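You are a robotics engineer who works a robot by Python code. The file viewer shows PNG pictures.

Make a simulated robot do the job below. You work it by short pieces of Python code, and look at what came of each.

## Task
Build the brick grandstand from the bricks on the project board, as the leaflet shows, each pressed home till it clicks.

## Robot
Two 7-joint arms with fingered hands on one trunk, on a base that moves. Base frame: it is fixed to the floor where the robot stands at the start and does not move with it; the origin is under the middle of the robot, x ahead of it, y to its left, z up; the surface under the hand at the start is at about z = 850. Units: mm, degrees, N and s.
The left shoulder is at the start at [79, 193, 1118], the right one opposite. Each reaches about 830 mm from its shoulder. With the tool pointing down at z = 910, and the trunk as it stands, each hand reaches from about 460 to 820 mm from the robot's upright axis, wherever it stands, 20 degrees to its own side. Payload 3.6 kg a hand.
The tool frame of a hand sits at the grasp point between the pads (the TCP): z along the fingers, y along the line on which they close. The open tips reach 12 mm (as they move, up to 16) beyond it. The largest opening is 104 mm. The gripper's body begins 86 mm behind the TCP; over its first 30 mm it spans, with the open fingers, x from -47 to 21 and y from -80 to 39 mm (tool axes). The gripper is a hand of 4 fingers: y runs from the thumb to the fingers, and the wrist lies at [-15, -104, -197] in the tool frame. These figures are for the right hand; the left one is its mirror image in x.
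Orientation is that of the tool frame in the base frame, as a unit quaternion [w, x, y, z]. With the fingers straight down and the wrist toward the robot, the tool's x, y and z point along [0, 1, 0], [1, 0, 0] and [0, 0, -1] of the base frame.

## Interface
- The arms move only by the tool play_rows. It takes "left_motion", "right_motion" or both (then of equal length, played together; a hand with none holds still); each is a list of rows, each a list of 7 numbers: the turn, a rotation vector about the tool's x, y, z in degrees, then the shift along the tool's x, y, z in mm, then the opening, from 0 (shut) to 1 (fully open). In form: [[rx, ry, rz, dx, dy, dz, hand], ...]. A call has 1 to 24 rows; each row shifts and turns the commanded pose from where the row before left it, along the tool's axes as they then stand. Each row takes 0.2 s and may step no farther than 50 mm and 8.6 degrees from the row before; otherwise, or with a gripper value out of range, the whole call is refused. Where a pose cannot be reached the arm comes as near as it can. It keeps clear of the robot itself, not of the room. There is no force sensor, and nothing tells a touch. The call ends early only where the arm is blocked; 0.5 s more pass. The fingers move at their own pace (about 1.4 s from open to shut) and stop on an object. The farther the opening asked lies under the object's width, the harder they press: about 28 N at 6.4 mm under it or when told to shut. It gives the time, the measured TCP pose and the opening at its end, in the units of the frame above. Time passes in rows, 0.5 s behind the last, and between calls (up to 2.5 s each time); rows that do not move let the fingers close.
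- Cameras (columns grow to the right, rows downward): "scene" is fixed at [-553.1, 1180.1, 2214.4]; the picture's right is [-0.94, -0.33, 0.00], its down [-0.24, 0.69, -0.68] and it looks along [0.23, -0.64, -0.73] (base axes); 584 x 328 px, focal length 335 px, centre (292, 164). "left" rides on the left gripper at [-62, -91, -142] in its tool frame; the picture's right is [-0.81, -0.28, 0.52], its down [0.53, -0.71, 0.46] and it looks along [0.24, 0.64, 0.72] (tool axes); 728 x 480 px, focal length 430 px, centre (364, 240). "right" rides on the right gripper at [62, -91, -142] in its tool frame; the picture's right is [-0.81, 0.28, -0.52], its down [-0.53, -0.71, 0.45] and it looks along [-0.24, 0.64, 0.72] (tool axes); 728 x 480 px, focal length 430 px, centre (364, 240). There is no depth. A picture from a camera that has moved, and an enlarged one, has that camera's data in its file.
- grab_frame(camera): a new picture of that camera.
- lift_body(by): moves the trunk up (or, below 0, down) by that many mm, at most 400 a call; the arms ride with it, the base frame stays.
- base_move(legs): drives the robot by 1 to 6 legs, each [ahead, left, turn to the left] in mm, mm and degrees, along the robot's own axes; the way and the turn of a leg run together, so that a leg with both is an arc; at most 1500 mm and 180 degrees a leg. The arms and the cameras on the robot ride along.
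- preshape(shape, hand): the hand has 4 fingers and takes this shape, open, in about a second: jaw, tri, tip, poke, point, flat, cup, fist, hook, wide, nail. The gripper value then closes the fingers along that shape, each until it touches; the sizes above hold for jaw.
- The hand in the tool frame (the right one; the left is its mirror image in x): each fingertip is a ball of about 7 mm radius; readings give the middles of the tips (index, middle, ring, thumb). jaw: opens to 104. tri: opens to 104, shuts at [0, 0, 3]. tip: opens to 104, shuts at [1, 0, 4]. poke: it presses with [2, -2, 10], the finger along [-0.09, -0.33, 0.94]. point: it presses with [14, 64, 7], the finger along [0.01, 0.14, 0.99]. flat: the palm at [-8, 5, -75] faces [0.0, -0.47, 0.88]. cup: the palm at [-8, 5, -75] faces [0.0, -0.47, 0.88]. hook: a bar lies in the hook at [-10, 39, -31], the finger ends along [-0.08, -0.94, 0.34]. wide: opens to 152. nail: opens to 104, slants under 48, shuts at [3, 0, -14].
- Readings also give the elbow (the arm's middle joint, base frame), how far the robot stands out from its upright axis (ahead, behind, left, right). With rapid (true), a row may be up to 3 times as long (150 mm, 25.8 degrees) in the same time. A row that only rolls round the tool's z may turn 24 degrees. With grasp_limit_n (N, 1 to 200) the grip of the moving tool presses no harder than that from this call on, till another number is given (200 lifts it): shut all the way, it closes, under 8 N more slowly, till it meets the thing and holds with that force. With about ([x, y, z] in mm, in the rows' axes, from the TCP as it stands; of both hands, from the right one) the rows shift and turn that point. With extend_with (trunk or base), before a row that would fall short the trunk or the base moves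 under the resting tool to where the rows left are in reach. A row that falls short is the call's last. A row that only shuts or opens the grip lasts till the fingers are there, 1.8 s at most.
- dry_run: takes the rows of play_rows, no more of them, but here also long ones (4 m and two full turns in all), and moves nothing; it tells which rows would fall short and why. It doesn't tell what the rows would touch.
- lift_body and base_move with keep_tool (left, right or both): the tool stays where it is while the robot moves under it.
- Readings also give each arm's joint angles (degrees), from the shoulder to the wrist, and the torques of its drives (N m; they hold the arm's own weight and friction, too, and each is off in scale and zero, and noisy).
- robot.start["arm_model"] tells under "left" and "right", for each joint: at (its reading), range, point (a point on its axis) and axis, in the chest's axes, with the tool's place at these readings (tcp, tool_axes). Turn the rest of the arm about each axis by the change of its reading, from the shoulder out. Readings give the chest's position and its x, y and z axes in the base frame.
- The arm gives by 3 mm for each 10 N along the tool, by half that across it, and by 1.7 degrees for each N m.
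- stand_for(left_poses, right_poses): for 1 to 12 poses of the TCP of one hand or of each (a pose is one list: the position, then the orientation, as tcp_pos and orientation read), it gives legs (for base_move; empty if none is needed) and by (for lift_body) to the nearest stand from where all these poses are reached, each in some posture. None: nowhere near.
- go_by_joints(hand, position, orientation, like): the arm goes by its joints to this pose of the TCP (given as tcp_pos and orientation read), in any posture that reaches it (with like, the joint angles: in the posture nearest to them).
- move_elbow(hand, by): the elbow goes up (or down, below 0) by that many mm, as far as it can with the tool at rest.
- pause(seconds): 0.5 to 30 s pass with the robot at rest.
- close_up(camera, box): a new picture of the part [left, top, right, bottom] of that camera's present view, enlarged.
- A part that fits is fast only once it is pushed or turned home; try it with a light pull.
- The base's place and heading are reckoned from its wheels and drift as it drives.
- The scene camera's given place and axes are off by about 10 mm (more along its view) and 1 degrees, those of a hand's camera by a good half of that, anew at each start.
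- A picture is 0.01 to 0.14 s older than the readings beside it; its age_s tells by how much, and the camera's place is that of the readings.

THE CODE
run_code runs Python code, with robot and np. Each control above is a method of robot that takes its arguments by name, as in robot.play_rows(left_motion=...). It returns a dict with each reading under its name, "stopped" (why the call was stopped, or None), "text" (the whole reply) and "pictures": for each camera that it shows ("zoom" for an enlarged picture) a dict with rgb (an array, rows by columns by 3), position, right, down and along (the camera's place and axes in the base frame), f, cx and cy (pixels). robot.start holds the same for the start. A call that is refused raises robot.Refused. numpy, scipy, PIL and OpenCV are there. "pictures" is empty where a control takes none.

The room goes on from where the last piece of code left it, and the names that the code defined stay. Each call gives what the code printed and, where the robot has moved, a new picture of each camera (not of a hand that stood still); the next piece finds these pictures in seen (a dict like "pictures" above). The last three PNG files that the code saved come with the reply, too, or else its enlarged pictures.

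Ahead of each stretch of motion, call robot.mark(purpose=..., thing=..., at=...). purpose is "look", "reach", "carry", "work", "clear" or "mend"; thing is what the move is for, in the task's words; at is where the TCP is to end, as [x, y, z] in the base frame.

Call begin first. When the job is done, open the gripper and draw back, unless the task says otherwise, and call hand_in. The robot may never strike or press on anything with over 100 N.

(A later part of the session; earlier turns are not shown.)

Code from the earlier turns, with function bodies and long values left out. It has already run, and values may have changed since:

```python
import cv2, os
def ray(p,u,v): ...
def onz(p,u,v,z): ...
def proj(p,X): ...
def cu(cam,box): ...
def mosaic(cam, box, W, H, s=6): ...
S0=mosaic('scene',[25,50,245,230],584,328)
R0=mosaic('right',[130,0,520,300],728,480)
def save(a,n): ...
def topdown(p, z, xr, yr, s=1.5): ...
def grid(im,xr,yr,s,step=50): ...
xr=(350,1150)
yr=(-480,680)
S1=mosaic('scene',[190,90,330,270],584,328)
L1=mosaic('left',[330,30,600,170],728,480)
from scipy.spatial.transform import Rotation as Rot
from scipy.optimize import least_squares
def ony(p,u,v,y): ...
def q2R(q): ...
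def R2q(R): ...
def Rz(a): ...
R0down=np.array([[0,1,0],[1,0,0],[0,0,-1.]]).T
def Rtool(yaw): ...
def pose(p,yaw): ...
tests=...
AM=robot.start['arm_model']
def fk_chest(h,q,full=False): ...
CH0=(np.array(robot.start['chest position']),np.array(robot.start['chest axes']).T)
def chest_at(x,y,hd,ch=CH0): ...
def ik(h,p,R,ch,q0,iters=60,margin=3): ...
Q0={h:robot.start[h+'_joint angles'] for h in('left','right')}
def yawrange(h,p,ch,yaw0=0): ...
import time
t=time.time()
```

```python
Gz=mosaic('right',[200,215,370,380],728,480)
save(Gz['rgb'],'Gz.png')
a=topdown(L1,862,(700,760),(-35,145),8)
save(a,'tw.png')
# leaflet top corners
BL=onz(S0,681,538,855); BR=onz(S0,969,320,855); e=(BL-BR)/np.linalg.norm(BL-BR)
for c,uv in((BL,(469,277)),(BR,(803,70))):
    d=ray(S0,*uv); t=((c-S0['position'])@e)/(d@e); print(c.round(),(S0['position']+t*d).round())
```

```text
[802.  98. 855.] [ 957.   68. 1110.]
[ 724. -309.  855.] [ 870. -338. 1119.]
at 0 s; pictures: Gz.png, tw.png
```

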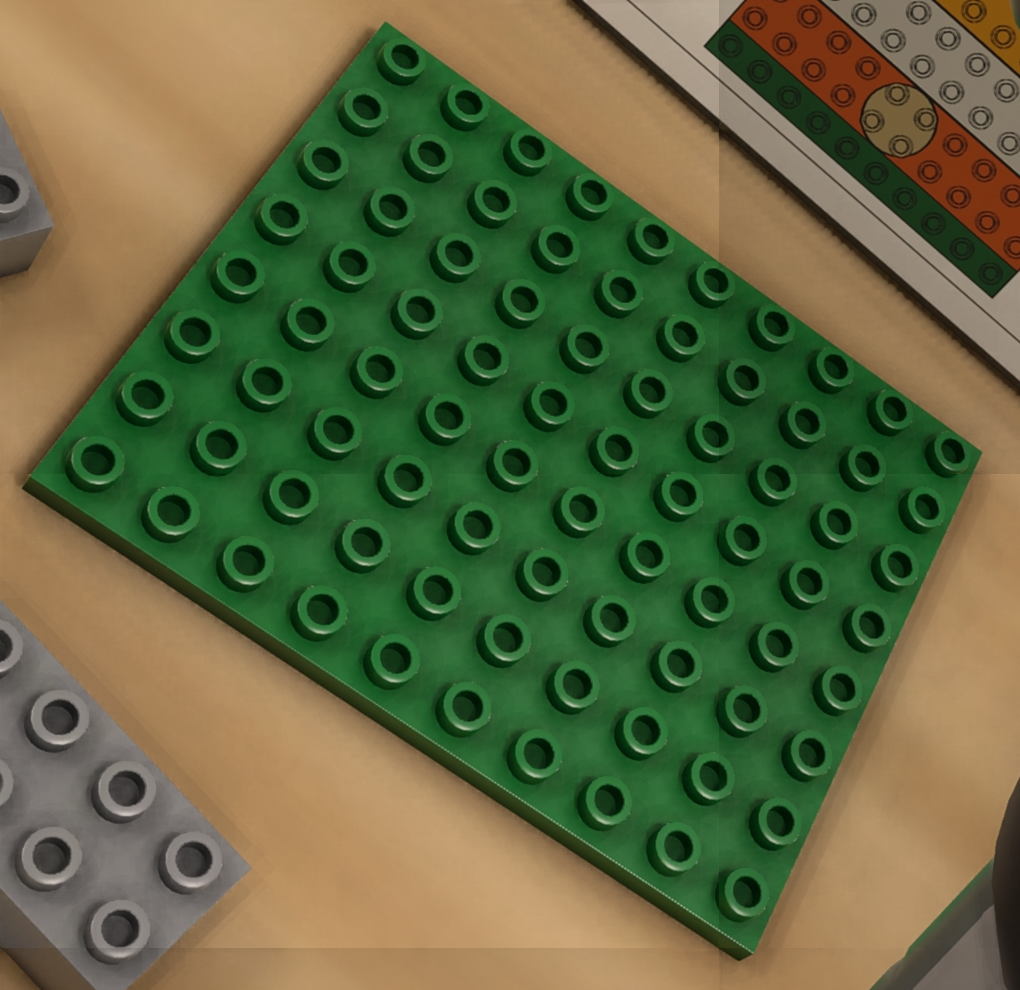

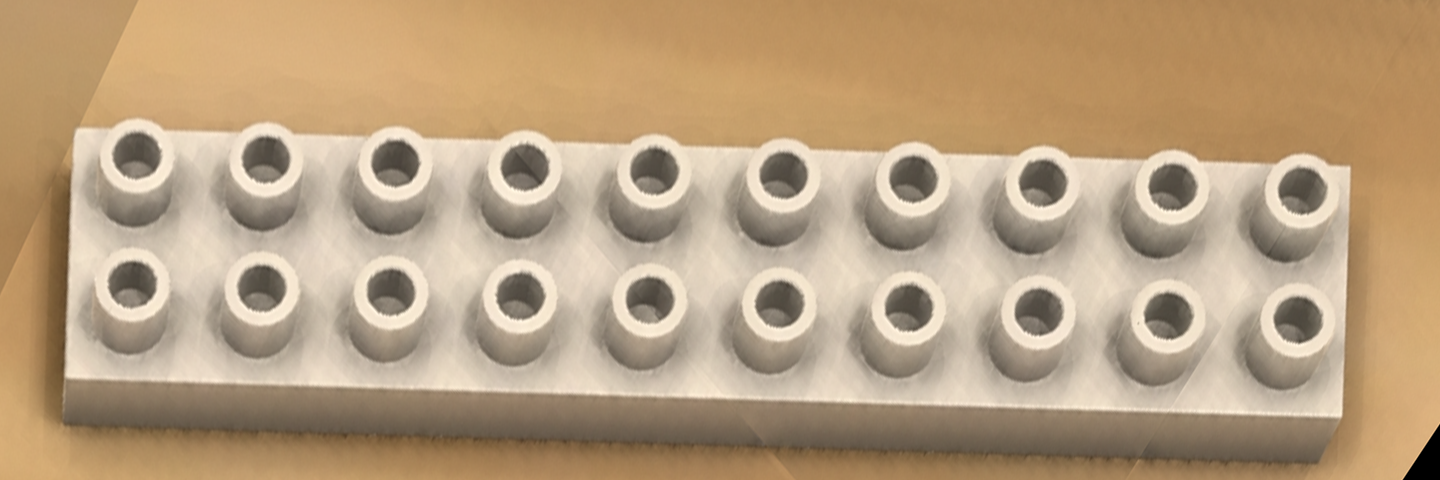

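```python
PIT=16.0; SH=4.0
def studs(nx,ny):
    return np.array([[(i-(nx-1)/2)*PIT,(j-(ny-1)/2)*PIT,0.] for i in range(nx) for j in range(ny)])
def T_(R,t):
    T=np.eye(4); T[:3,:3]=R; T[:3,3]=t; return T
def app(T,X): return np.asarray(X,float)@T[:3,:3].T+T[:3,3]
def inv(T): return np.linalg.inv(T)
def gray(p):
    if 'g' not in p:
        a=p['rgb'].astype(np.float32)
        p['g']=np.log(0.6*a.max(2)+0.4*a.mean(2)+12)
    return p['g']
SC=8
def _kern(r,w=0.25):
    n=int((r+1)*SC); yy,xx=np.mgrid[-n:n+1,-n:n+1]/SC; rr=np.hypot(xx,yy)+1e-9
    k=np.exp(-0.5*((rr-r)/w)**2); k/=k.sum()
    return [(k*f).astype(np.float32) for f in (xx/rr,yy/rr,xx*xx/rr**2,yy*yy/rr**2,2*xx*yy/rr**2)]
KI=_kern(3.0,0.18); KO=_kern(4.65,0.18)
def patch(p,T,c,hx,hy,sc=SC,img=None):
    xs=np.arange(-int(hx*sc),int(hx*sc)+1)/sc; ys=np.arange(-int(hy*sc),int(hy*sc)+1)/sc
    X,Y=np.meshgrid(xs,ys)
    uv=proj(p,app(T,np.stack([X+c[0],Y+c[1],np.full_like(X,c[2])],-1)))-0.5
    return cv2.remap(gray(p) if img is None else img,uv[...,0].astype(np.float32),uv[...,1].astype(np.float32),cv2.INTER_LINEAR,borderMode=cv2.BORDER_REPLICATE)
def ringscore(a):
    a=cv2.GaussianBlur(a,(0,0),1.2)
    gx=cv2.Sobel(a,cv2.CV_32F,1,0)/8*SC; gy=cv2.Sobel(a,cv2.CV_32F,0,1)/8*SC
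    m=np.hypot(gx,gy); n=m+0.25; ux=gx/n; uy=gy/n
    f=lambda im,k: cv2.filter2D(im,-1,k)
    si=f(ux,KI[0])+f(uy,KI[1])
    so=f(ux*ux,KO[2])+f(uy*uy,KO[3])+f(ux*uy,KO[4])
    return si+0.4*so
def findstud(p,T,c,rad):
    h=rad+6.5; s=ringscore(patch(p,T,c,h,h)); n=s.shape[0]//2; k=int(rad*SC)
    sub=s[n-k:n+k+1,n-k:n+k+1]; j,i=np.unravel_index(sub.argmax(),sub.shape)
    J,I=j+n-k,i+n-k
    di=(s[J,I-1]-s[J,I+1])/(2*(s[J,I-1]-2*s[J,I]+s[J,I+1])-1e-9); dj=(s[J-1,I]-s[J+1,I])/(2*(s[J-1,I]-2*s[J,I]+s[J+1,I])-1e-9)
    edge=i in(0,2*k) or j in (0,2*k)
    off=np.array([(I-n+np.clip(di,-1,1))/SC,(J-n+np.clip(dj,-1,1))/SC,0])
    return proj(p,app(T,c+off)), (0 if edge else float(s[J,I]))
def inimg(p,uv,m=10):
    h,w=p['rgb'].shape[:2]; return (uv[...,0]>m)&(uv[...,0]<w-m)&(uv[...,1]>m)&(uv[...,1]<h-m)
def measure(p,T,M,rad=2.5,thr=0.55):
    out=[]
    for c in M:
        if not inimg(p,proj(p,app(T,c))): continue
        uv,s=findstud(p,T,c,rad)
        if s>thr: out.append((c,uv,s))
    return out
def dT(x): return T_(Rot.from_rotvec(x[3:6]).as_matrix(),x[:3])
def solve(p,T,obs,free=(0,1,2,3,4,5),prior=None):
    M=np.array([o[0] for o in obs]); U=np.array([o[1] for o in obs])
    k=np.linalg.norm(app(T,M.mean(0))-p['position'])/p['f']
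    free=list(free)
    def mk(x):
        y=np.zeros(6); y[free]=x; return T@dT(y)
    def res(x):
        r=((proj(p,app(mk(x),M))-U)*k).ravel()
        return r if prior is None else np.r_[r,prior(mk(x))]
    s=least_squares(res,np.zeros(len(free)),loss='soft_l1',f_scale=0.1,x_scale=np.array([1,1,1,.02,.02,.02])[free])
    r=np.linalg.norm(res(s.x)[:2*len(obs)].reshape(-1,2),axis=1)
    return mk(s.x),r
def fit(p,T,M,free=(0,1,2,3,4,5),rads=(3,1.5),thr=0.55,prior=None):
    for rad in rads:
        obs=measure(p,T,M,rad,thr)
        if len(obs)<2: return T,obs,np.array([9.])
        T,r=solve(p,T,obs,free,prior)
        good=r<max(0.35,3*np.median(r))
        if good.sum()>=3 and not good.all():
            obs=[o for o,g in zip(obs,good) if g]; T,r=solve(p,T,obs,free,prior)
    return T,obs,r
def desc(T):
    R=T[:3,:3]; yaw=np.degrees(np.arctan2(R[1,0],R[0,0]))
    return 'pos %s yaw %.2f tilt(x,y) %s'%(T[:3,3].round(2),yaw,np.degrees(R[:2,2]).round(2))
def from_px(p,M,U,z=860):
    # initial pose from a few clicked studs, flat
    X=np.array([onz(p,u,v,z) for u,v in U]); M=np.array(M,float)
    a=(X-X.mean(0))[:,:2]; b=(M-M.mean(0))[:,:2]
    yaw=np.degrees(np.arctan2((b[:,0]*a[:,1]-b[:,1]*a[:,0]).sum(),(a*b).sum()))
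    T=T_(Rz(yaw),X.mean(0)-Rz(yaw)@M.mean(0))
    return T
MG=studs(8,10)   # plate frame: x ahead (rows), y left (cols), origin on stud tops
T=from_px(Gz,[[56,72,0],[56,-72,0],[-56,-72,0],[-56,72,0]],[(401,60),(948,454),(743,893),(95,462)])
TG,obsG,r=fit(Gz,T,MG); print(desc(TG),len(obsG),np.sqrt((r**2).mean()),np.percentile([o[2] for o in obsG],[0,50,100]))
MW=studs(2,10)
T=from_px(L1,[[8,72,0],[-8,-72,0]],[(760,619),(1486,213)])
TW,obsW,r=fit(L1,T,MW); print('white L',desc(TW),len(obsW),np.sqrt((r**2).mean()),np.percentile([o[2] for o in obsW],[0,50,100]))
Wz=mosaic('right',[50,65,210,180],728,480)
T=T_(Rz(-2),[730,65,860])
TWr,obsWr,r=fit(Wz,T,MW,rads=(5,2,1)); print('white R',desc(TWr),len(obsWr),np.sqrt((r**2).mean()))
```

```text
pos [ 642.27 -194.63  865.87] yaw -4.77 tilt(x,y) [0.19 0.05] 80 0.009897840113348579 [0.92769086 0.95367104 0.9837147 ]
white L pos [726.1   56.59 866.12] yaw -2.02 tilt(x,y) [0.25 0.26] 20 0.012151178826350518 [0.85126233 0.86361918 0.88060063]
white R pos [729.1   64.1  865.32] yaw -2.18 tilt(x,y) [0.16 0.05] 20 0.009025901893467154
at 0 s; pictures: 104_zoom.png, 105_zoom.png, 106_zoom.png
```

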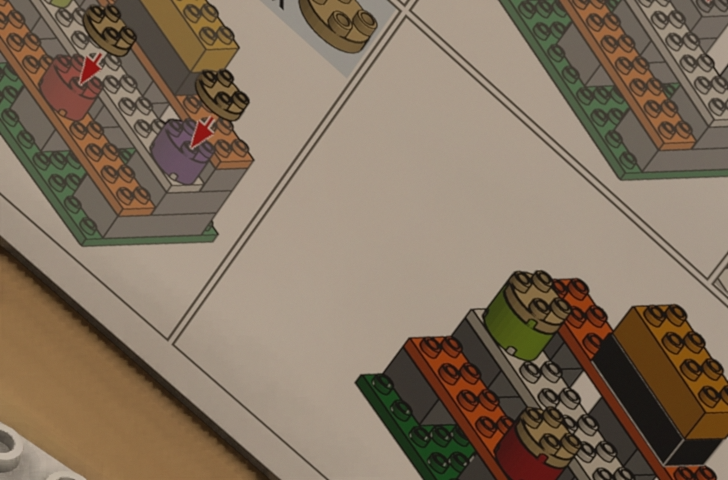

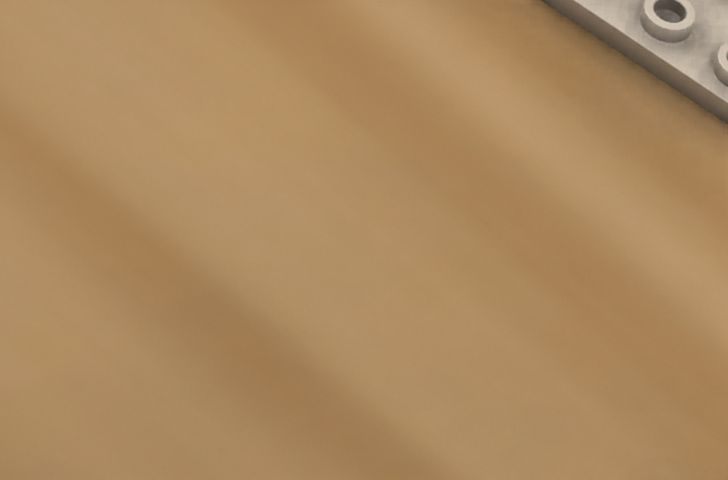

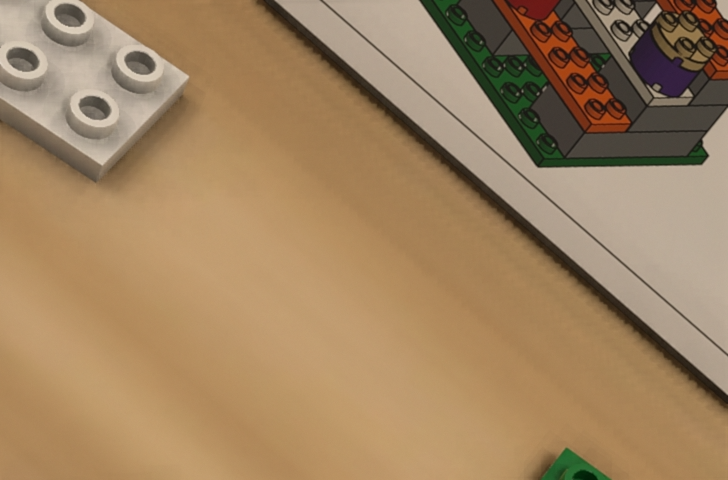

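```python
def tiny(): save(np.zeros((8,8,3),np.uint8),'_.png')
def zoom_on(cam,p,T,M,pad=14):
    W,H=(584,328) if cam=='scene' else (728,480)
    pts=np.vstack([M+[a,b,0] for a in(-pad,pad) for b in(-pad,pad)])
    uv=proj(p,app(T,pts)); l,t=np.maximum(uv.min(0),0).astype(int); r,b=np.minimum(uv.max(0)+1,[W,H]).astype(int)
    return mosaic(cam,[l,t,r,b],W,H)
def draw(p,items,scale=1,rr=3.0):
    im=p['rgb'].copy(); th=np.linspace(0,2*np.pi,24)
    for T,M in items:
        for c in M:
            uv=proj(p,app(T,c+rr*np.c_[np.cos(th),np.sin(th),0*th]))-0.5
            if np.abs(uv).max()<1e4: cv2.polylines(im,[(uv*16).astype(np.int32)],True,(255,0,255),1,cv2.LINE_AA,4)
    return cv2.resize(im,None,fx=scale,fy=scale,interpolation=cv2.INTER_AREA) if scale!=1 else im
pR=robot.start['pictures']['right']; pL=robot.start['pictures']['left']
def search(p,T,M,dxy=8,yaws=range(-12,13,2)):
    # coarse search of planar offset and yaw
    hx=np.abs(M[:,0]).max(); hy=np.abs(M[:,1]).max(); h=np.hypot(hx,hy)+dxy+8
    s=ringscore(patch(p,T,np.zeros(3),h,h)); s=cv2.dilate(s,np.ones((5,5),np.uint8)); n=s.shape[0]//2; k=int(dxy*SC)
    best=(-9,)
    for y in yaws:
        P=np.round((M@Rz(y).T)[:,:2]*SC).astype(int)
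        acc=sum(np.maximum(s[n+j-k:n+j+k+1,n+i-k:n+i+k+1],0)**2 for i,j in P)/len(P)
        j,i=np.unravel_index(acc.argmax(),acc.shape)
        if acc[j,i]>best[0]: best=(acc[j,i],y,(i-k)/SC,(j-k)/SC)
    return T@T_(Rz(best[1]),[best[2],best[3],0]),best[0]
Az=mosaic('right',[140,280,250,390],728,480)
T,s=search(Az,T_(Rz(-19),[543,-125,879]),studs(2,6)); TA,o,r=fit(Az,T,studs(2,6)); print('A',desc(TA),len(o),r.max())
Az=mosaic('right',[160,220,215,275],728,480)
T,s=search(Az,T_(Rz(-37),[623,-66,879]),studs(2,2),yaws=range(-45,45,3)); T,o,r=fit(Az,T,studs(2,2)); print('G',desc(T),len(o),r.max())
# scene: part name: (nx,ny, x,y,yaw of long(y) frame, z) from the z=872 map (stud tops)
def mp(u,v): return np.array([1150-v/1.3,680-u/1.3,872.])
raw={'B':(2,6,(1334,693),90,'b'),'C':(2,6,(272,692),106,'b'),'A':(2,6,(1052,787),-19,'b'),'O1':(2,10,(264,397),84,'p'),'O2':(2,10,(641,280),-8,'p'),
'D':(2,4,(1159,893),35,'b'),'E':(2,4,(404,395),54,'b'),'F':(2,4,(613,391),99,'b'),'H':(2,2,(233,528),0,'b'),'I':(2,2,(669,191),0,'b'),
'K':(2,4,(1278,898),22,'b'),'Y':(2,4,(425,280),56,'b'),'Rr':(2,2,(517,660),-15,'b'),'Gr':(2,2,(1410,427),-20,'b'),'Pr':(2,2,(483,497),0,'b'),
'T1':(2,2,(479,763),0,'p'),'T2':(2,2,(1320,525),30,'p'),'T3':(2,2,(371,160),45,'p'),'red':(2,4,(440,600),-10,'b')}
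ZB=878.7; ZP=865.9
PS={}; its=[]
for k,(nx,ny,uv,yaw,kind) in raw.items():
    z=ZB if kind=='b' else ZP
    X=onz(S0,*proj(S0,mp(*uv)),z); M=studs(nx,ny)
    T,s=search(S0,T_(Rz(yaw),X),M,6,range(-45,45,3) if ny==2 else range(-10,11,1))
    T,o,r=fit(S0,T,M,free=(0,1,5),thr=0.3,rads=(2,1.5)); PS[k]=(T,M); its.append((T,M))
    print(k,desc(T)[:45],len(o),r.max().round(2))
T,s=search(S0,TG,MG,12,range(-3,4)); T,o,r=fit(S0,T,MG,free=(0,1,5),thr=0.4);print('green',desc(T),len(o))
T,s=search(S0,TWr,MW,7,range(-3,4)); T,o,r=fit(S0,T,MW,free=(0,1,5),thr=0.4);print('white',desc(T),len(o))
save(draw(S0,its),'a.png')
```

```text
A pos [ 538.53 -124.37  878.93] yaw -18.99 tilt(x,y) [0.23 0.05] 12 0.012734107548740336
G pos [620.66 -67.53 879.11] yaw -37.57 tilt(x,y) [0.29 0.07] 4 0.0012508583282738344
B pos [ 612.29 -341.82  878.7 ] yaw 88.32 tilt( 12 0.22
C pos [614.02 473.98 878.7 ] yaw 107.77 tilt(x, 12 0.22
A pos [ 541.27 -125.23  878.7 ] yaw -18.24 tilt 12 0.22
O1 pos [852.63 472.78 865.9 ] yaw 79.89 tilt(x,y 20 0.48
O2 pos [942.98 181.07 865.9 ] yaw -7.99 tilt(x,y 20 0.31
D pos [ 459.09 -208.82  878.7 ] yaw 36.06 tilt( 8 0.34
E pos [842.01 372.85 878.7 ] yaw 48.89 tilt(x,y 8 0.16
F pos [842.72 211.34 878.7 ] yaw 99.74 tilt(x,y 8 0.29
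H pos [736.31 503.86 878.7 ] yaw -11.46 tilt(x, 4 0.11
I pos [997.07 167.76 878.7 ] yaw 2.93 tilt(x,y) 4 0.03
K pos [ 454.63 -298.52  878.7 ] yaw 16.63 tilt( 8 0.35
Y pos [928.67 356.87 878.7 ] yaw 55.62 tilt(x,y 8 0.23
Rr pos [636.91 286.38 878.7 ] yaw -12.59 tilt(x, 4 0.09
Gr pos [ 814.   -398.72  878.7 ] yaw -24.70 tilt 4 0.25
Pr pos [760.37 312.36 878.7 ] yaw -2.77 tilt(x,y 4 0.1
T1 pos [567.03 306.13 865.9 ] yaw -1.03 tilt(x,y 4 0.07
T2 pos [ 751.68 -347.26  865.9 ] yaw 54.65 tilt( 4 0.35
T3 pos [1034.04  390.75  865.9 ] yaw 49.97 tilt( 4 0.12
red pos [682.84 342.24 878.7 ] yaw -10.66 tilt(x, 8 0.13
green pos [ 645.53 -194.35  865.86] yaw -4.15 tilt(x,y) [0.19 0.05] 52
white pos [729.43  66.3  865.32] yaw -1.49 tilt(x,y) [0.16 0.05] 10
at 0 s; pictures: a.png
```

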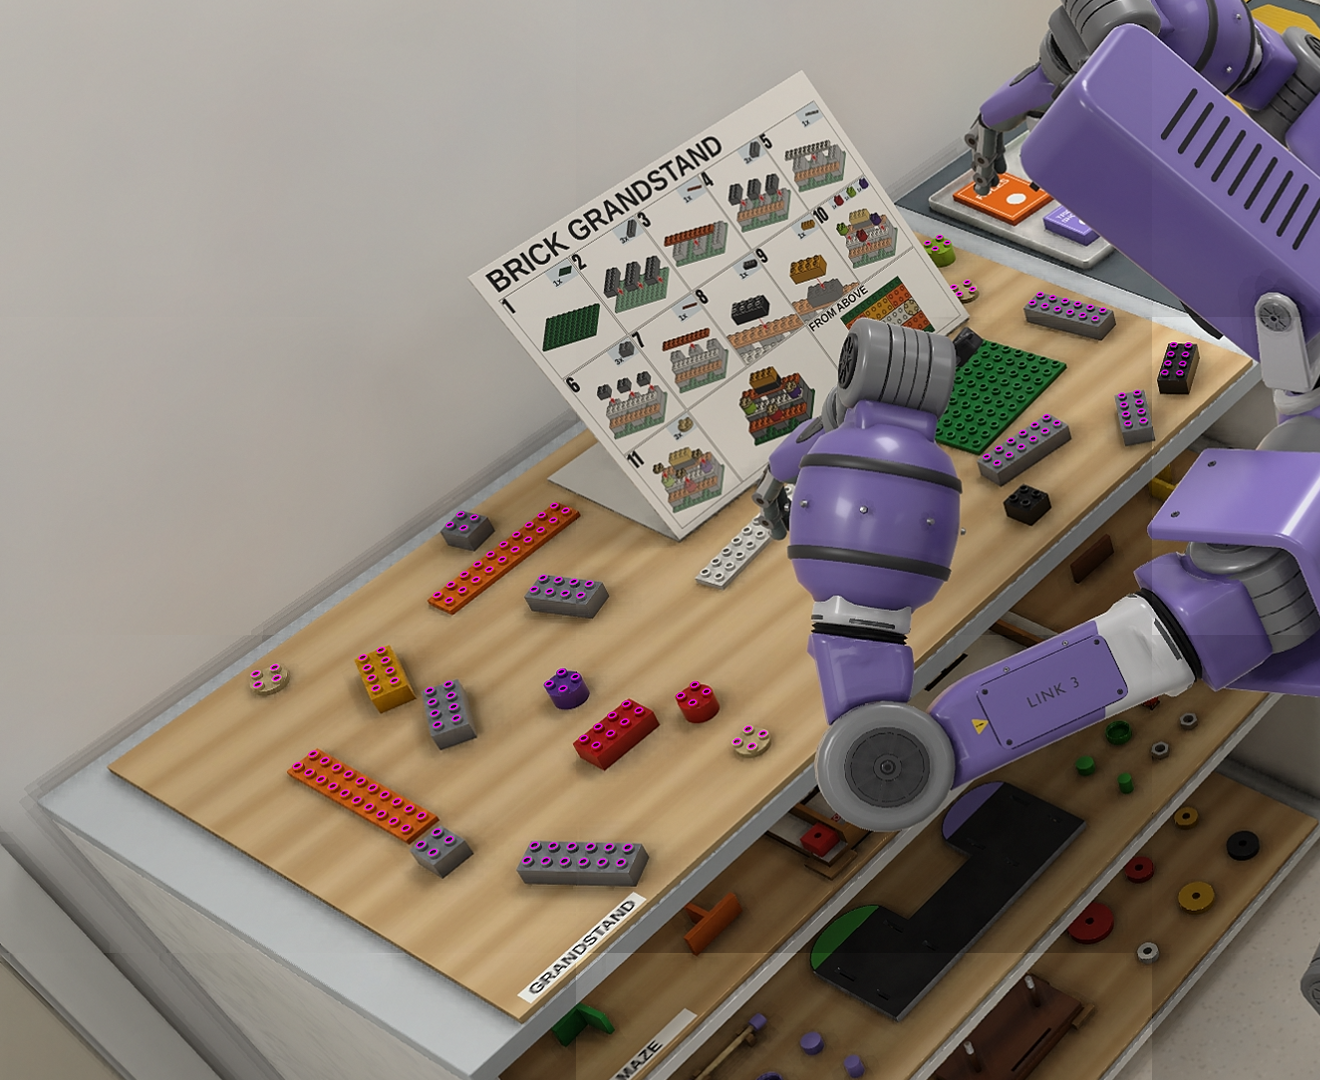

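```python
PS['W']=(TWr,MW); PS['G']=(T_(Rz(-37.6),[620.7,-67.5,ZB]),studs(2,2)); PS['A']=(TA,studs(2,6))
jobs=[('A','right',-19),('B','right',-92),('C','left',-72),('O1','left',-100),('O1','left',80),('O2','left',-8),('D','right',36),('D','right',-144),('E','left',49),('E','left',-131),('F','left',-80),('W','left',-2),('W','right',-2),
('G','right',-37),('H','left',-11),('I','left',3),('I','left',-87),('K','right',17),('Y','left',56),('Y','left',-124),('Rr','left',-12),('Gr','right',-25),('Pr','left',-3),('T1','left',0),('T2','right',-35),('T3','left',-40),('T3','left',50)]
def can(h,p,yaw,ch):
    q=Q0[h]
    for y in np.linspace(0,yaw,5): q,e=ik(h,p,Rtool(y),ch,q,25)
    return e
for st in [(200,0,-10),(210,60,-10),(215,100,-10),(215,100,-20),(210,60,0),(240,250,-10)]:
    ch=chest_at(*st); bad=[]
    for k,h,y in jobs:
        p=PS[k][0][:3,3].copy(); p[2]=875
        e=can(h,p,y,ch)
        if e>1: bad.append('%s%s%d:%d'%(k,h[0],y,e))
    for h in('left','right'):
        for y in(-5,-95):
            for p in [(637,-258,885),(647,-131,885),(665,-196,1000)]:
                e=can(h,p,y,ch)
                if e>1: bad.append('PL%s%d%s:%d'%(h[0],y,p,e))
    print(st,bad)
tiny()
```

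```text
(200, 0, -10) ['Ar-19:25', 'O1l-100:81', 'Dr36:61', 'El-131:55', 'Il-87:88', 'Kr17:47', 'Yl-124:108', 'T1l0:28', 'T3l-40:112', 'T3l50:58']
(210, 60, -10) ['Ar-19:47', 'O1l-100:52', 'Dr36:40', 'El-131:29', 'Il-87:77', 'Kr17:17', 'Yl-124:88', 'Rrl-12:12', 'T1l0:59', 'T3l-40:83', 'T3l50:39', 'PLl-5(637, -258, 885):1']
(215, 100, -10) ['Ar-19:54', 'O1l-100:33', 'Dr36:24', 'El-131:16', 'Il-87:70', 'Yl-124:76', 'Rrl-12:24', 'T1l0:75', 'T3l-40:67', 'T3l50:30', 'PLl-5(637, -258, 885):61']
(215, 100, -20) ['Ar-19:28', 'O1l-100:20', 'Dr36:42', 'Il-87:46', 'Yl-124:55', 'Rrl-12:39', 'T1l0:85', 'T3l-40:45', 'T3l50:2']
(210, 60, 0) ['Ar-19:72', 'O1l-100:66', 'Dr36:49', 'Dr-144:3', 'El-131:45', 'Il3:7', 'Il-87:96', 'Kr17:19', 'Yl-124:112', 'T1l0:45', 'T3l-40:109', 'T3l50:69', 'PLl-5(637, -258, 885):83']
(240, 250, -10) ['Ar-19:27', 'Dr-144:41', 'Il-87:67', 'Yl-124:43', 'Rrl-12:27', 'Grr-25:16', 'T1l0:68', 'T3l-40:16', 'T3l50:14', 'PLl-5(637, -258, 885):248', 'PLl-5(647, -131, 885):83', 'PLl-5(665, -196, 1000):164', 'PLl-95(637, -258, 885):158', 'PLl-95(665, -196, 1000):63']
at 0 s; pictures: _.png
```

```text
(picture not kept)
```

```python
def rodr(a,th):
    K=np.array([[0,-a[2],a[1]],[a[2],0,-a[0]],[-a[1],a[0],0]])
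    return np.eye(3)+np.sin(th)[:,None,None]*K+(1-np.cos(th))[:,None,None]*(K@K)
def fkb(h,Q):
    m=AM[h]; N=len(Q); R=np.tile(np.eye(3),(N,1,1)); t=np.zeros((N,3)); pts=[];axs=[]
    for i in range(7):
        a=np.array(m['axis'][i]); a=a/np.linalg.norm(a); p=np.array(m['point'][i])
        pts.append(R@p+t); axs.append(R@a)
        Ri=rodr(a,np.radians(Q[:,i]-m['at'][i]))
        t=np.einsum('nij,nj->ni',R,p-Ri@p)+t; R=R@Ri
    return R@np.array(m['tcp'])+t, R@np.array(m['tool_axes']).T, np.stack(pts,1), np.stack(axs,1)
def ikb(h,Pc,Rc,Q,iters=20,margin=5):
    lo,hi=np.array(AM[h]['range']).T; lo=lo+margin; hi=hi-margin; lo[3]=25
    Q=np.clip(Q,lo,hi)
    for it in range(iters):
        P,Rt,pts,axs=fkb(h,Q)
        e=np.c_[Pc-P,200*Rot.from_matrix(Rc@Rt.transpose(0,2,1)).as_rotvec()]
        J=np.concatenate([np.cross(axs,P[:,None]-pts),200*axs],2).transpose(0,2,1)
        act=np.ones(Q.shape,bool)
        for _ in range(3):
            Ja=J*act[:,None,:]
            dq=np.degrees((Ja.transpose(0,2,1)@np.linalg.solve(Ja@Ja.transpose(0,2,1)+100*np.eye(6),e[...,None]))[...,0])
            act&=~(((Q<=lo+1e-6)&(dq<0))|((Q>=hi-1e-6)&(dq>0)))
        dq*=np.minimum(1,20/(np.abs(dq).max(1)+1e-9))[:,None]
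        Q=np.clip(Q+dq,lo,hi)
    return Q,np.linalg.norm(e,axis=1)
nrm=np.array([np.cos(np.radians(-10)),np.sin(np.radians(-10))]); lat=np.array([-nrm[1],nrm[0]])
ADV=[50,90,130,170,210]; LAT=[-100,-50,0,50,100,150,200,250]; HD=[-30,-20,-10,0]
STN=[(a,l,hd) for hd in HD for a in ADV for l in LAT]
CHS=[chest_at(*(a*nrm+l*lat),hd) for a,l,hd in STN]
CP=np.array([c[0] for c in CHS]); CR=np.array([c[1] for c in CHS])
def canb(h,p,yaw,up=60):
    Q=np.tile(np.array(Q0[h],float),(len(STN),1)); err=0
    Pc=np.einsum('nji,nj->ni',CR,np.array(p,float)-CP)
    for y in np.linspace(-10,yaw,4): Q,e=ikb(h,Pc,CR.transpose(0,2,1)@Rtool(y),Q,12)
    Q,e=ikb(h,Pc,CR.transpose(0,2,1)@Rtool(yaw),Q,12)
    Q,e2=ikb(h,np.einsum('nji,nj->ni',CR,np.array(p,float)+[0,0,up]-CP),CR.transpose(0,2,1)@Rtool(yaw),Q,15)
    return np.maximum(e,e2)<1
def site(row,col,z): return np.r_[app(TG,[(row-3.5)*16,(4.5-col)*16,0])[:2],z]
t=time.time(); F={}
for k,h,y in jobs+[('A','left',-19),('A','right',-199+0),('K','right',-163),('G','left',-37),('G','right',-127),('H','left',-101),('T1','left',-45),('T1','left',-90),('Rr','left',-102),('Pr','left',-93),('Gr','right',-115),('T3','left',0),('T1','right',0),('T1','right',40)]:
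    p=PS[k][0][:3,3].copy(); p[2]=870; F[(k,h,y)]=canb(h,p,y)
for h in('left','right'):
    for y in(-5,-95):
        for c in(0.5,4.5,8.5):
            F[('lo%d'%c,h,y)]=canb(h,site(3.5,c,885),y,45); F[('hi%d'%c,h,y)]=canb(h,site(4.5,c,925),y,45)
print(time.time()-t)
for k,v in F.items():
    v=v.reshape(len(HD),len(ADV),len(LAT))
    print('%-20s'%('%s %s %d'%(k[0],k[1][0],k[2])),' | '.join(' '.join(''.join('#' if x else '.' for x in r) for r in v[i]) for i in(1,2)))
tiny()
```

```text
14.168052196502686
A r -19              ######## ######## ######## ####.... ##...... | ######## ######## ####.... ##...... ##......
B r -92              ######## ######## ######## ######## ######## | ######## ######## ######## ######## ########
C l -72              ..###### ..###### ..###### .####### .####### | ...##### ..###### ..###### .####### .#######
O1 l -100            ........ ........ ........ .......# ......## | ........ ........ ........ .......# ......##
O1 l 80              ......## ....#### ...##### ..###### .####### | ........ ......## ...##### ..###### .#######
O2 l -8              ........ ....#### .####### ######## ######## | ........ ........ ...##### .####### ########
D r 36               ###..... ####.... #......# ........ ........ | ####..## #..#.### .....### ........ ........
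D r -144             ######## ######## ######## ######## ######## | ######## ######## ######## #######. #####..#
E l 49               ..###### .####### ######## ######## ######## | ....#### ..###### ######## ######## ########
E l -131             ........ ........ ........ ......## .....### | ........ ........ ........ ........ ......##
F l -80              ........ .....### ...##### .####### ######## | ........ ........ ....#### ..###### .#######
W l -2               ######## ######## ######## ######## ######## | ######## ######## ######## ######## ########
W r -2               ....#### ....#### ...##### ...##### ...##### | ...##### ..###### ..###### .####### .#######
G r -37              .####### .####### .####### .####### .####### | ######## ######## ######## ######## #####...
H l -11              ..###### ..###### .####### .####### .####### | ...##### ..###### .####### .####### .#######
I l 3                ........ ........ ........ ..###### ######## | ........ ........ ........ ........ .#######
I l -87              ........ ........ ........ ........ ........ | ........ ........ ........ ........ ........
K r 17               ####.... ####.... ...#.### .....### .....### | ####.### ...#.### .....### .....### .......#
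Y l 56               ........ ......## ...##### .####### ######## | ........ ........ .....### ..###### .#######
Y l -124             ........ ........ ........ ........ ........ | ........ ........ ........ ........ ........
Rr l -12             ######## ######## #####... ####.... ###..... | ######## ######## ######## ####.... ###.....
Gr r -25             ........ ........ ###..... ######.. #######. | ........ .#...... ######.. #######. ########
Pr l -3              ######## ######## ######## ######## ######## | ######## ######## ######## ######## ########
T1 l 0               #####... ###..... ###..... ##...... ........ | ######## ####.... ###..... ##...... ##......
T2 r -35             ........ #######. ######## ######## ######## | ######.. ######## ######## ######## ########
T3 l -40             ........ ........ ........ ........ .......# | ........ ........ ........ ........ ........
T3 l 50              ........ ........ ........ ........ .....### | ........ ........ ........ ........ ........
A l -19              ######## .####### ..###### ...##### ....#### | #######. #######. .######. ..#####. ...###..
A r -199             ..###### .####### ######## ######## ######## | ######## ######## ######## ######## ########
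K r -163             ######## ######## ######## ######## #######. | ######## ######## ######.. #####... #####.#.
G l -37              ######## ######## ######## ..###### ....#### | ######## ######## ######## ######## ..######
G r -127             ......## ....#### ....#### ...##### ...##### | ....#### ...##### ..###### ..###### .#######
H l -101             .......# ......## .....### ....#### ....#### | ........ ......## .....### ....#### ....####
T1 l -45             ######## ######.. #####... ####.... ####.... | ######## #######. #####... ####.... ####....
T1 l -90             ######## ######## ######## ######.. #####... | ######## ######## ######## #######. ######..
Rr l -102            .####### ######## ######## ######## ######## | .####### ######## ######## ######## ########
Pr l -93             .....### ...##### ..###### .####### .####### | ......## ....#### ...##### ..###### .#######
Gr r -115            ........ ........ ........ ........ ........ | ........ ........ ........ ........ ..###...
T3 l 0               ........ ........ ........ ......## ....#### | ........ ........ ........ ........ ......##
T1 r 0               .......# .......# .......# .......# ........ | .....### .....### ......## ......## .......#
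T1 r 40              ......## ......## ......## ......## ......## | ....#### ....#### ....#### .....### .....###
lo0 l -5             #######. ######## ######## ######## .####### | ######.. ######.. #######. #######. #######.
hi0 l -5             #######. ######## ######## ######## ######## | ######.. ######.. #######. #######. #######.
lo4 l -5             ######.. ######.. #######. #######. #######. | #####... #####... #####... #####... #####...
hi4 l -5             ######.. ######.. #######. #######. #######. | ####.... #####... #####... #####... #####...
lo8 l -5             #####... #####... #####... #####... #####... | ###..... ####.... ####.... ####.... ####....
hi8 l -5             #####... #####... #####... #####... ######.. | ###..... ####.... ####.... ####.... ####....
lo0 l -95            #######. ######## ######## ######## ######## | ######.. #######. ######## ######## ########
hi0 l -95            #######. ######## ######## ######## ######## | #####... #######. #######. ######## ########
lo4 l -95            ######.. #######. ######## ######## ######## | ####.... ######.. ######.. #######. #######.
hi4 l -95            #####... ######.. #######. ######## ######## | ###..... #####... ######.. #######. #######.
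lo8 l -95            ####.... #####... ######.. #######. #######. | ###..... ####.... #####... #####... ######..
hi8 l -95            ####.... #####... ######.. #######. #######. | ##...... ####.... #####... #####... ######..
lo0 r -5             ######## ######## ######## ######## ######## | ######## ######## ######## ######## ########
hi0 r -5             ######## ######## ######## ######## ######## | ######## ######## ######## ######## ########
lo4 r -5             ######## ######## ######## ######## ######## | ######## ######## ######## ######## ########
hi4 r -5             ######## ######## ######## ######## ######## | ######## ######## ######## ######## ########
lo8 r -5             #######. ######## ######## ######## ######## | ######## ######## ######## ######## ########
hi8 r -5             #######. ######## ######## ######## ######## | #######. ######## ######## ######## ########
lo0 r -95            ....#### ...##### ..###### ..###### .####### | ..###### .####### .####### ######## ########
hi0 r -95            ....#### ...##### ..###### ..###### ..###### | ..###### ..###### .####### .####### ########
lo4 r -95            ..###### .####### .####### ######## ######## | .####### ######## ######## ######## ########
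hi4 r -95            ...##### ..###### .####### .####### ######## | .####### ######## ######## ######## ########
lo8 r -95            .####### ######## ######## ######## ######## | ######## ######## ######## ######## ########
hi8 r -95            ..###### .####### ######## ######## ######## | ######## ######## ######## ######## ########
at 0 s; pictures: _.png
```

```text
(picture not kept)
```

```python
from scipy.spatial.transform import Slerp
from scipy.interpolate import PchipInterpolator
CMD={h:T_(q2R(robot.start[h+'_orientation']),robot.start[h+'_tcp_pos']) for h in('left','right')}
GR={'left':1.0,'right':1.0}
LAST={'r':robot.start}; PIC=dict(robot.start['pictures'])
def meas(h,r=None):
    r=r or LAST['r']; return T_(q2R(r[h+'_orientation']),r[h+'_tcp_pos'])
def P_(p,yaw): return T_(Rtool(yaw),p)
def up(T,dz):
    T=T.copy(); T[2,3]+=dz; return T
def tyaw(T): return np.degrees(np.arctan2(T[1,1],T[0,1]))
def path(T0,vias,g0,g1=None,v=40,w=8,n=None,rot_span=(0,1),g_span=(0,1),rounding=25,turn=None,ease=0.35):
    # polyline through vias (points; last one a pose), corners rounded, eased
    T1=vias[-1]; pts=np.array([T0[:3,3]]+[np.array(x,float) if np.ndim(x)==1 else x[:3,3] for x in vias])
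    dense=[pts[0]]
    for i in range(1,len(pts)-1):
        a=pts[i-1]-pts[i]; b=pts[i+1]-pts[i]; la=np.linalg.norm(a); lb=np.linalg.norm(b)
        if la<1e-6 or lb<1e-6: continue
        A=pts[i]+a/la*min(rounding,la*0.5); B=pts[i]+b/lb*min(rounding,lb*0.5)
        for s in np.linspace(0,1,12): dense.append((1-s)**2*A+2*s*(1-s)*pts[i]+s*s*B)
    dense.append(pts[-1]); dense=np.array(dense)
    L=np.r_[0,np.cumsum(np.linalg.norm(np.diff(dense,axis=0),axis=1)+1e-9)]
    if turn is None:
        rv=Rot.from_matrix(T1[:3,:3]@T0[:3,:3].T).as_rotvec(); Rf=lambda s: Rot.from_rotvec(rv*s).as_matrix()@T0[:3,:3]
    else:
        rv=Rot.from_matrix(Rz(-turn)@T1[:3,:3]@T0[:3,:3].T).as_rotvec(); Rf=lambda s: Rz(turn*s)@Rot.from_rotvec(rv*s).as_matrix()@T0[:3,:3]
    g1=g0 if g1 is None else g1
    def gen(N):
        tt=(np.arange(N)+0.5)/N; sp=np.minimum(1,np.minimum(0.35+tt/ease*1.3,0.25+(1-tt)/ease)); S=np.cumsum(sp)/sp.sum()
        out=[]
        for i,s in enumerate(S):
            p=np.array([np.interp(s*L[-1],L,dense[:,k]) for k in range(3)]); u=(i+1)/N
            out.append((T_(Rf(np.clip((u-rot_span[0])/(rot_span[1]-rot_span[0]),0,1)),p),g0+(g1-g0)*np.clip((u-g_span[0])/(g_span[1]-g_span[0]),0,1)))
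        return out
    if n: return gen(n)
    for N in range(1,80):
        o=gen(N); r=np.array(torows(T0,o))
        if np.linalg.norm(r[:,3:6],axis=1).max()<=v and np.linalg.norm(r[:,:3],axis=1).max()<=w: return o
def torows(T0,seq):
    rows=[]; P=T0
    for T,g in seq:
        D=inv(P)@T; rows.append([float(x) for x in np.r_[np.degrees(Rot.from_matrix(D[:3,:3]).as_rotvec()),D[:3,3],np.clip(g,0,1)]]); P=T
    return rows
def dry(h,seq):
    rows=torows(CMD[h],seq)
    if len(rows)>24:
        idx=np.unique(np.round(np.linspace(0,len(seq)-1,24)).astype(int)); rows=torows(CMD[h],[seq[i] for i in idx])
    return robot.dry_run(**{h+'_motion':rows})
def note(r):
    LAST['r']=r; PIC.update(r['pictures'])
def status(h):
    r=LAST['r']; M=meas(h)
    print('t %.1f %s tcp %s yaw %.1f | meas-cmd %s rot %s | w %.1f stopped %s'%(r['time'],h,M[:3,3].round(1),tyaw(M),(M[:3,3]-CMD[h][:3,3]).round(1),np.degrees(Rot.from_matrix(M[:3,:3]@CMD[h][:3,:3].T).as_rotvec()).round(1),r[h+'_grip_width'],r['stopped']))
def play(h,seq,quiet=False,**kw):
    for i in range(0,len(seq),24):
        part=seq[i:i+24]
        r=robot.play_rows(**{h+'_motion':torows(CMD[h],part)},**kw); note(r)
        CMD[h]=part[-1][0]; GR[h]=part[-1][1]
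        if r['stopped']: print(r['text']); break
    if not quiet: status(h)
    return r
def mark(purpose,thing,T): robot.mark(purpose=purpose,thing=thing,at=[float(round(x,1)) for x in (T[:3,3] if np.ndim(T)==2 else T)])
Tg=P_([538.5,-124.4,876],-19)
seq=path(CMD['right'],[up(Tg,50)],1.0,0.55)
print(len(seq),dry('right',seq)['text'])
```

```text
8 every row is in reach
right fingertips at the last pose, as now bent (base frame): [[596.0, -138.0, 924.0], [591.0, -155.0, 923.0], [586.0, -171.0, 927.0], [483.0, -106.0, 925.0]]
at 0 s; pictures: scene
```

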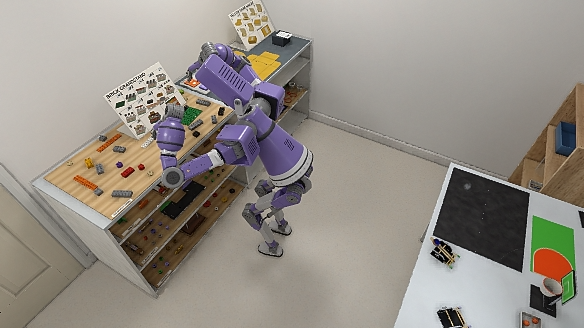

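```python
def camT(p):
    R=np.c_[p['right'],p['down'],p['along']]; U,_,Vt=np.linalg.svd(R); return T_(U@Vt,p['position'])
OBS=[]  # hand, stand id, camera pose as given, object, object pose in the camera, number of studs
STAND=0
def rec(h,p,name,T,n): OBS.append((h,STAND,camT(p),name,inv(camT(p))@T,n))
rec('right',Gz,'green0',TG,80); rec('right',Wz,'W',TWr,20); rec('right',Gz,'A',TA,12); rec('left',L1,'W',TW,20)
mark('reach','grey 2x6 brick',Tg)
r=play('right',seq); print(r['text'])
```

```text
t 2.1 right tcp [ 539.5 -122.4  925.9] yaw -19.1 | meas-cmd [ 1.   2.  -0.1] rot [ 0.1 -0.1 -0.1] | w 61.7 stopped None
time: 2.1
left_tcp_pos: [430.0, 223.5, 1097.6]
left_orientation: [0.0, 0.707, 0.707, 0.0]
left_grip_width: 103.7
left_shape: jaw
left_fingertips: [[-6.2, 57.9, 3.8], [11.2, 58.5, 4.3], [28.3, 59.9, -0.5], [-0.2, -58.5, 1.9]]
left_joint angles: [109.0, 56.8, -32.4, 130.0, 78.1, -115.2, 57.4]
left_joint torques: [9.64, 1.55, 4.35, -1.39, -0.37, 0.49, -0.04]
left_elbow: [263.8, 445.0, 1098.9]
right_tcp_pos: [539.5, -122.4, 925.9]
right_orientation: [0.0, 0.814, 0.58, 0.001]
right_grip_width: 61.7
right_shape: jaw
right_fingertips: [[5.4, 36.6, 5.0], [-11.5, 36.1, 4.1], [-27.9, 36.7, 0.1], [-0.1, -39.1, 2.7]]
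right_joint angles: [116.1, 40.5, -82.2, 116.1, -129.2, 97.0, -89.8]
right_joint torques: [14.88, -0.33, 5.65, -0.92, -0.93, -0.01, -0.17]
right_elbow: [333.4, -373.5, 1094.7]
right joints allow a turn about the tool's z of: [290.0, -60.0]
trunk travel left (down, up): [-350.0, 186.0]
robot x, y, heading: [-2.3, 1.3, -0.0]
stands out: [603.0, 273.0, 522.0, 438.0]
chest position: [61.5, -0.3, 1127.8]
chest axes: [[0.8513, 0.0, -0.5246], [0.0, 1.0, 0.0], [0.5246, 0.0, 0.8513]]
at 2 s; pictures: scene, right
```

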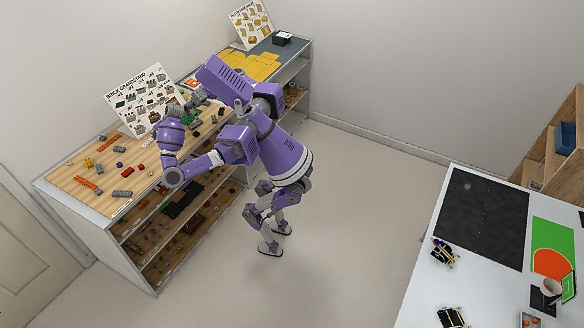

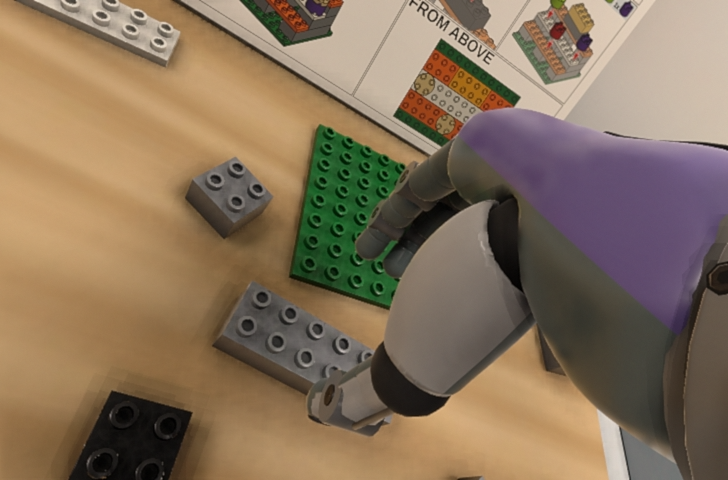

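```python
def snap(cam):
    r=robot.grab_frame(camera=cam); PIC[cam]=r['pictures'][cam]; return r
r=snap('right'); print(r['text'])
p=PIC['right']; print(p['position'], (inv(meas('right'))@camT(p)).round(4))
print((inv(meas('right',robot.start))@camT(pR)).round(4))
Z=mosaic('right',[170,110,470,440],728,480,s=4)
for nm,T0,M in [('green0',TG,MG),('A',TA,studs(2,6)),('G',PS['G'][0],studs(2,2))]:
    T,s=search(Z,T0,M,6,range(-2,3)); T,o,rr=fit(Z,T,M,thr=0.6); print(nm,desc(T),len(o),rr.max().round(3))
    if nm!='G': rec('right',Z,nm,T,len(o))
save(Z['rgb'],'a.png')
```

```text
taken
[ 473.8  -33.3 1067.8] [[  -0.8108   -0.5326   -0.2429   62.995 ]
 [   0.2755   -0.7133    0.6445  -91.0274]
 [  -0.5165    0.4556    0.725  -141.9033]
 [   0.        0.        0.        1.    ]]
[[  -0.8105   -0.5323   -0.2444   63.    ]
 [   0.2742   -0.7135    0.6448  -91.6   ]
 [  -0.5176    0.4556    0.7242 -143.    ]
 [   0.        0.        0.        1.    ]]
green0 pos [ 644.65 -195.47  865.34] yaw -4.61 tilt(x,y) [ 0.15 -0.01] 29 0.053
A pos [ 540.62 -125.41  878.57] yaw -18.82 tilt(x,y) [ 0.14 -0.06] 7 0.011
G pos [622.81 -68.36 878.4 ] yaw -37.44 tilt(x,y) [0.19 0.02] 4 0.007
at 2 s; pictures: a.png
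```

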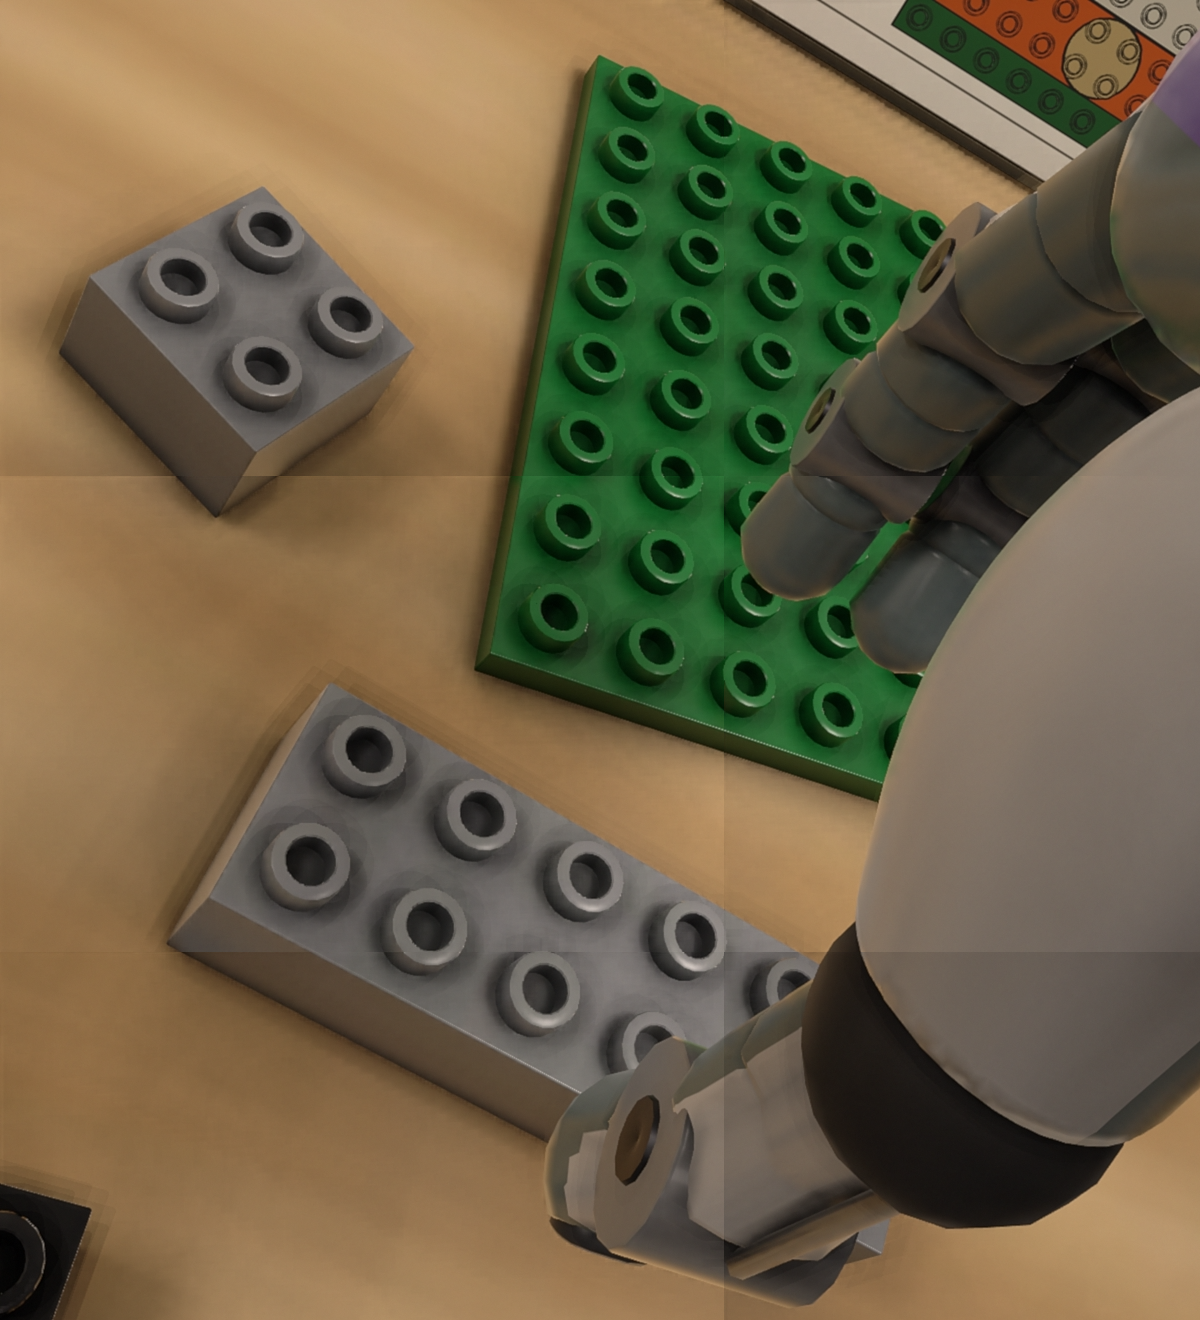

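```python
def drawtips(Z,h,Ttool,im=None):
    im=Z['rgb'].copy() if im is None else im
    for t in LAST['r'][h+'_fingertips']:
        X=app(Ttool,t); uv=proj(Z,X); d=np.linalg.norm(X-Z['position'])
        cv2.circle(im,(int(uv[0]),int(uv[1])),int(7*Z['f']/d),(255,255,0),1,cv2.LINE_AA)
    return im
Z=mosaic('right',[290,200,430,440],728,480,s=5)
a=drawtips(Z,'right',meas('right'))
save(np.clip(255*(a/255.)**0.6,0,255).astype(np.uint8),'a.png')
```

```text
at 2 s; pictures: a.png
```

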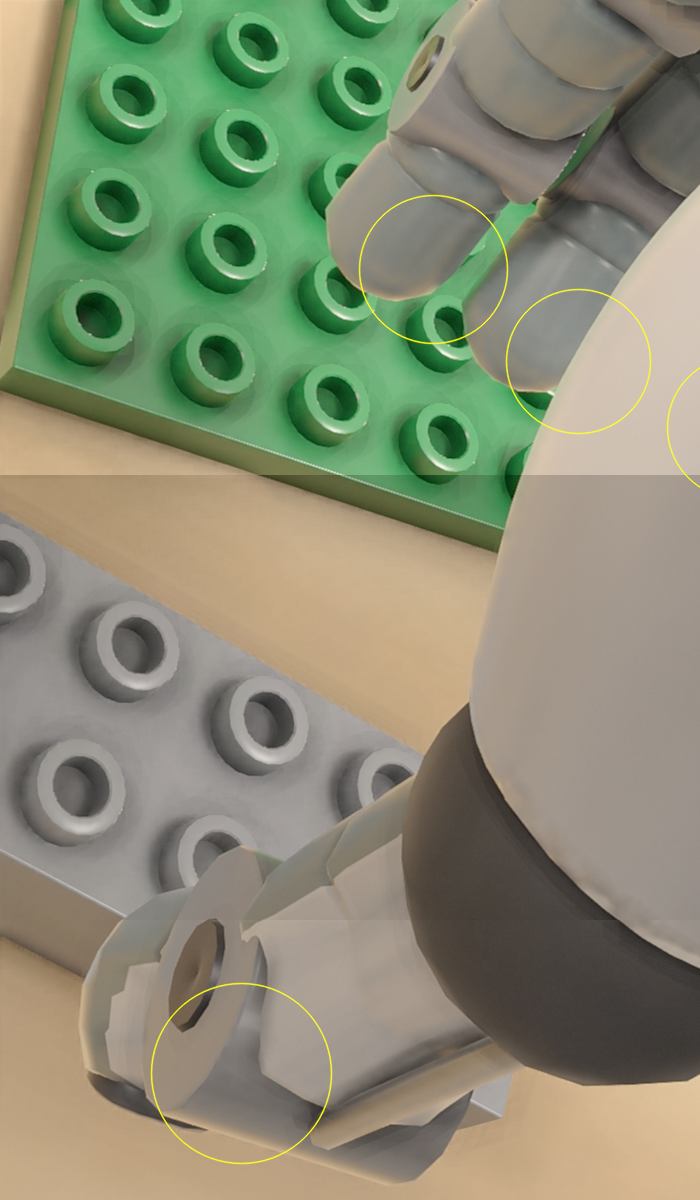

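```python
a=drawtips(R0,'right',meas('right',robot.start)) 
tmp=LAST['r']; LAST['r']=robot.start
a=drawtips(R0,'right',meas('right',robot.start))[1050:1550,1350:1900]
Ll=mosaic('left',[270,170,380,265],728,480)
b=drawtips(Ll,'left',meas('left',robot.start))[:500]
LAST['r']=tmp
save(np.clip(255*(np.hstack([a,b])/255.)**0.6,0,255).astype(np.uint8),'a.png')
print(inv(meas('left',robot.start))@camT(pL))
print(inv(meas('left'))@camT(Ll))
```

```text
[[  -0.81072597    0.53231139    0.24365547  -62.6       ]
 [  -0.27440835   -0.71318403    0.64503379  -88.5       ]
 [   0.51713002    0.45608455    0.72426751 -141.4       ]
 [   0.            0.            0.            1.        ]]
[[  -0.81058726    0.53248259    0.24374286  -62.6       ]
 [  -0.27439566   -0.71304342    0.64519462  -88.6       ]
 [   0.51735415    0.45610456    0.72409482 -141.4       ]
 [   0.            0.            0.            1.        ]]
at 2 s; pictures: a.png
```

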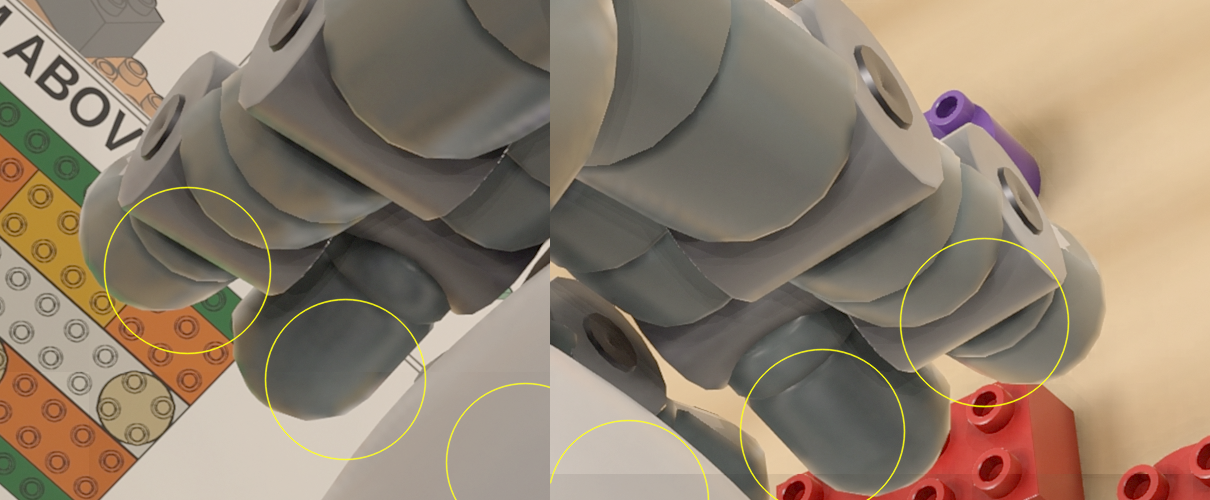

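```python
Tg=P_([539.7,-125.2,872.5],-18.9)
mark('reach','grey 2x6 brick',Tg)
seq=path(CMD['right'],[Tg],GR['right'],0.46,v=20)
seq+=[(Tg,0.22)]
r=play('right',seq); print(r['right_fingertips'],r['right_joint torques'])
```

```text
t 4.4 right tcp [ 540.7 -125.   874.5] yaw -19.1 | meas-cmd [1.  0.2 2. ] rot [ 0.  -0.3 -0.2] | w 22.9 stopped None
[[5.1, 19.0, 3.6], [-10.7, 19.4, 2.7], [-26.9, 20.3, -0.3], [2.0, -16.4, 1.8]] [12.41, -0.8, 4.21, -0.21, -0.27, -0.09, -0.18]
at 4 s; pictures: scene, right
```

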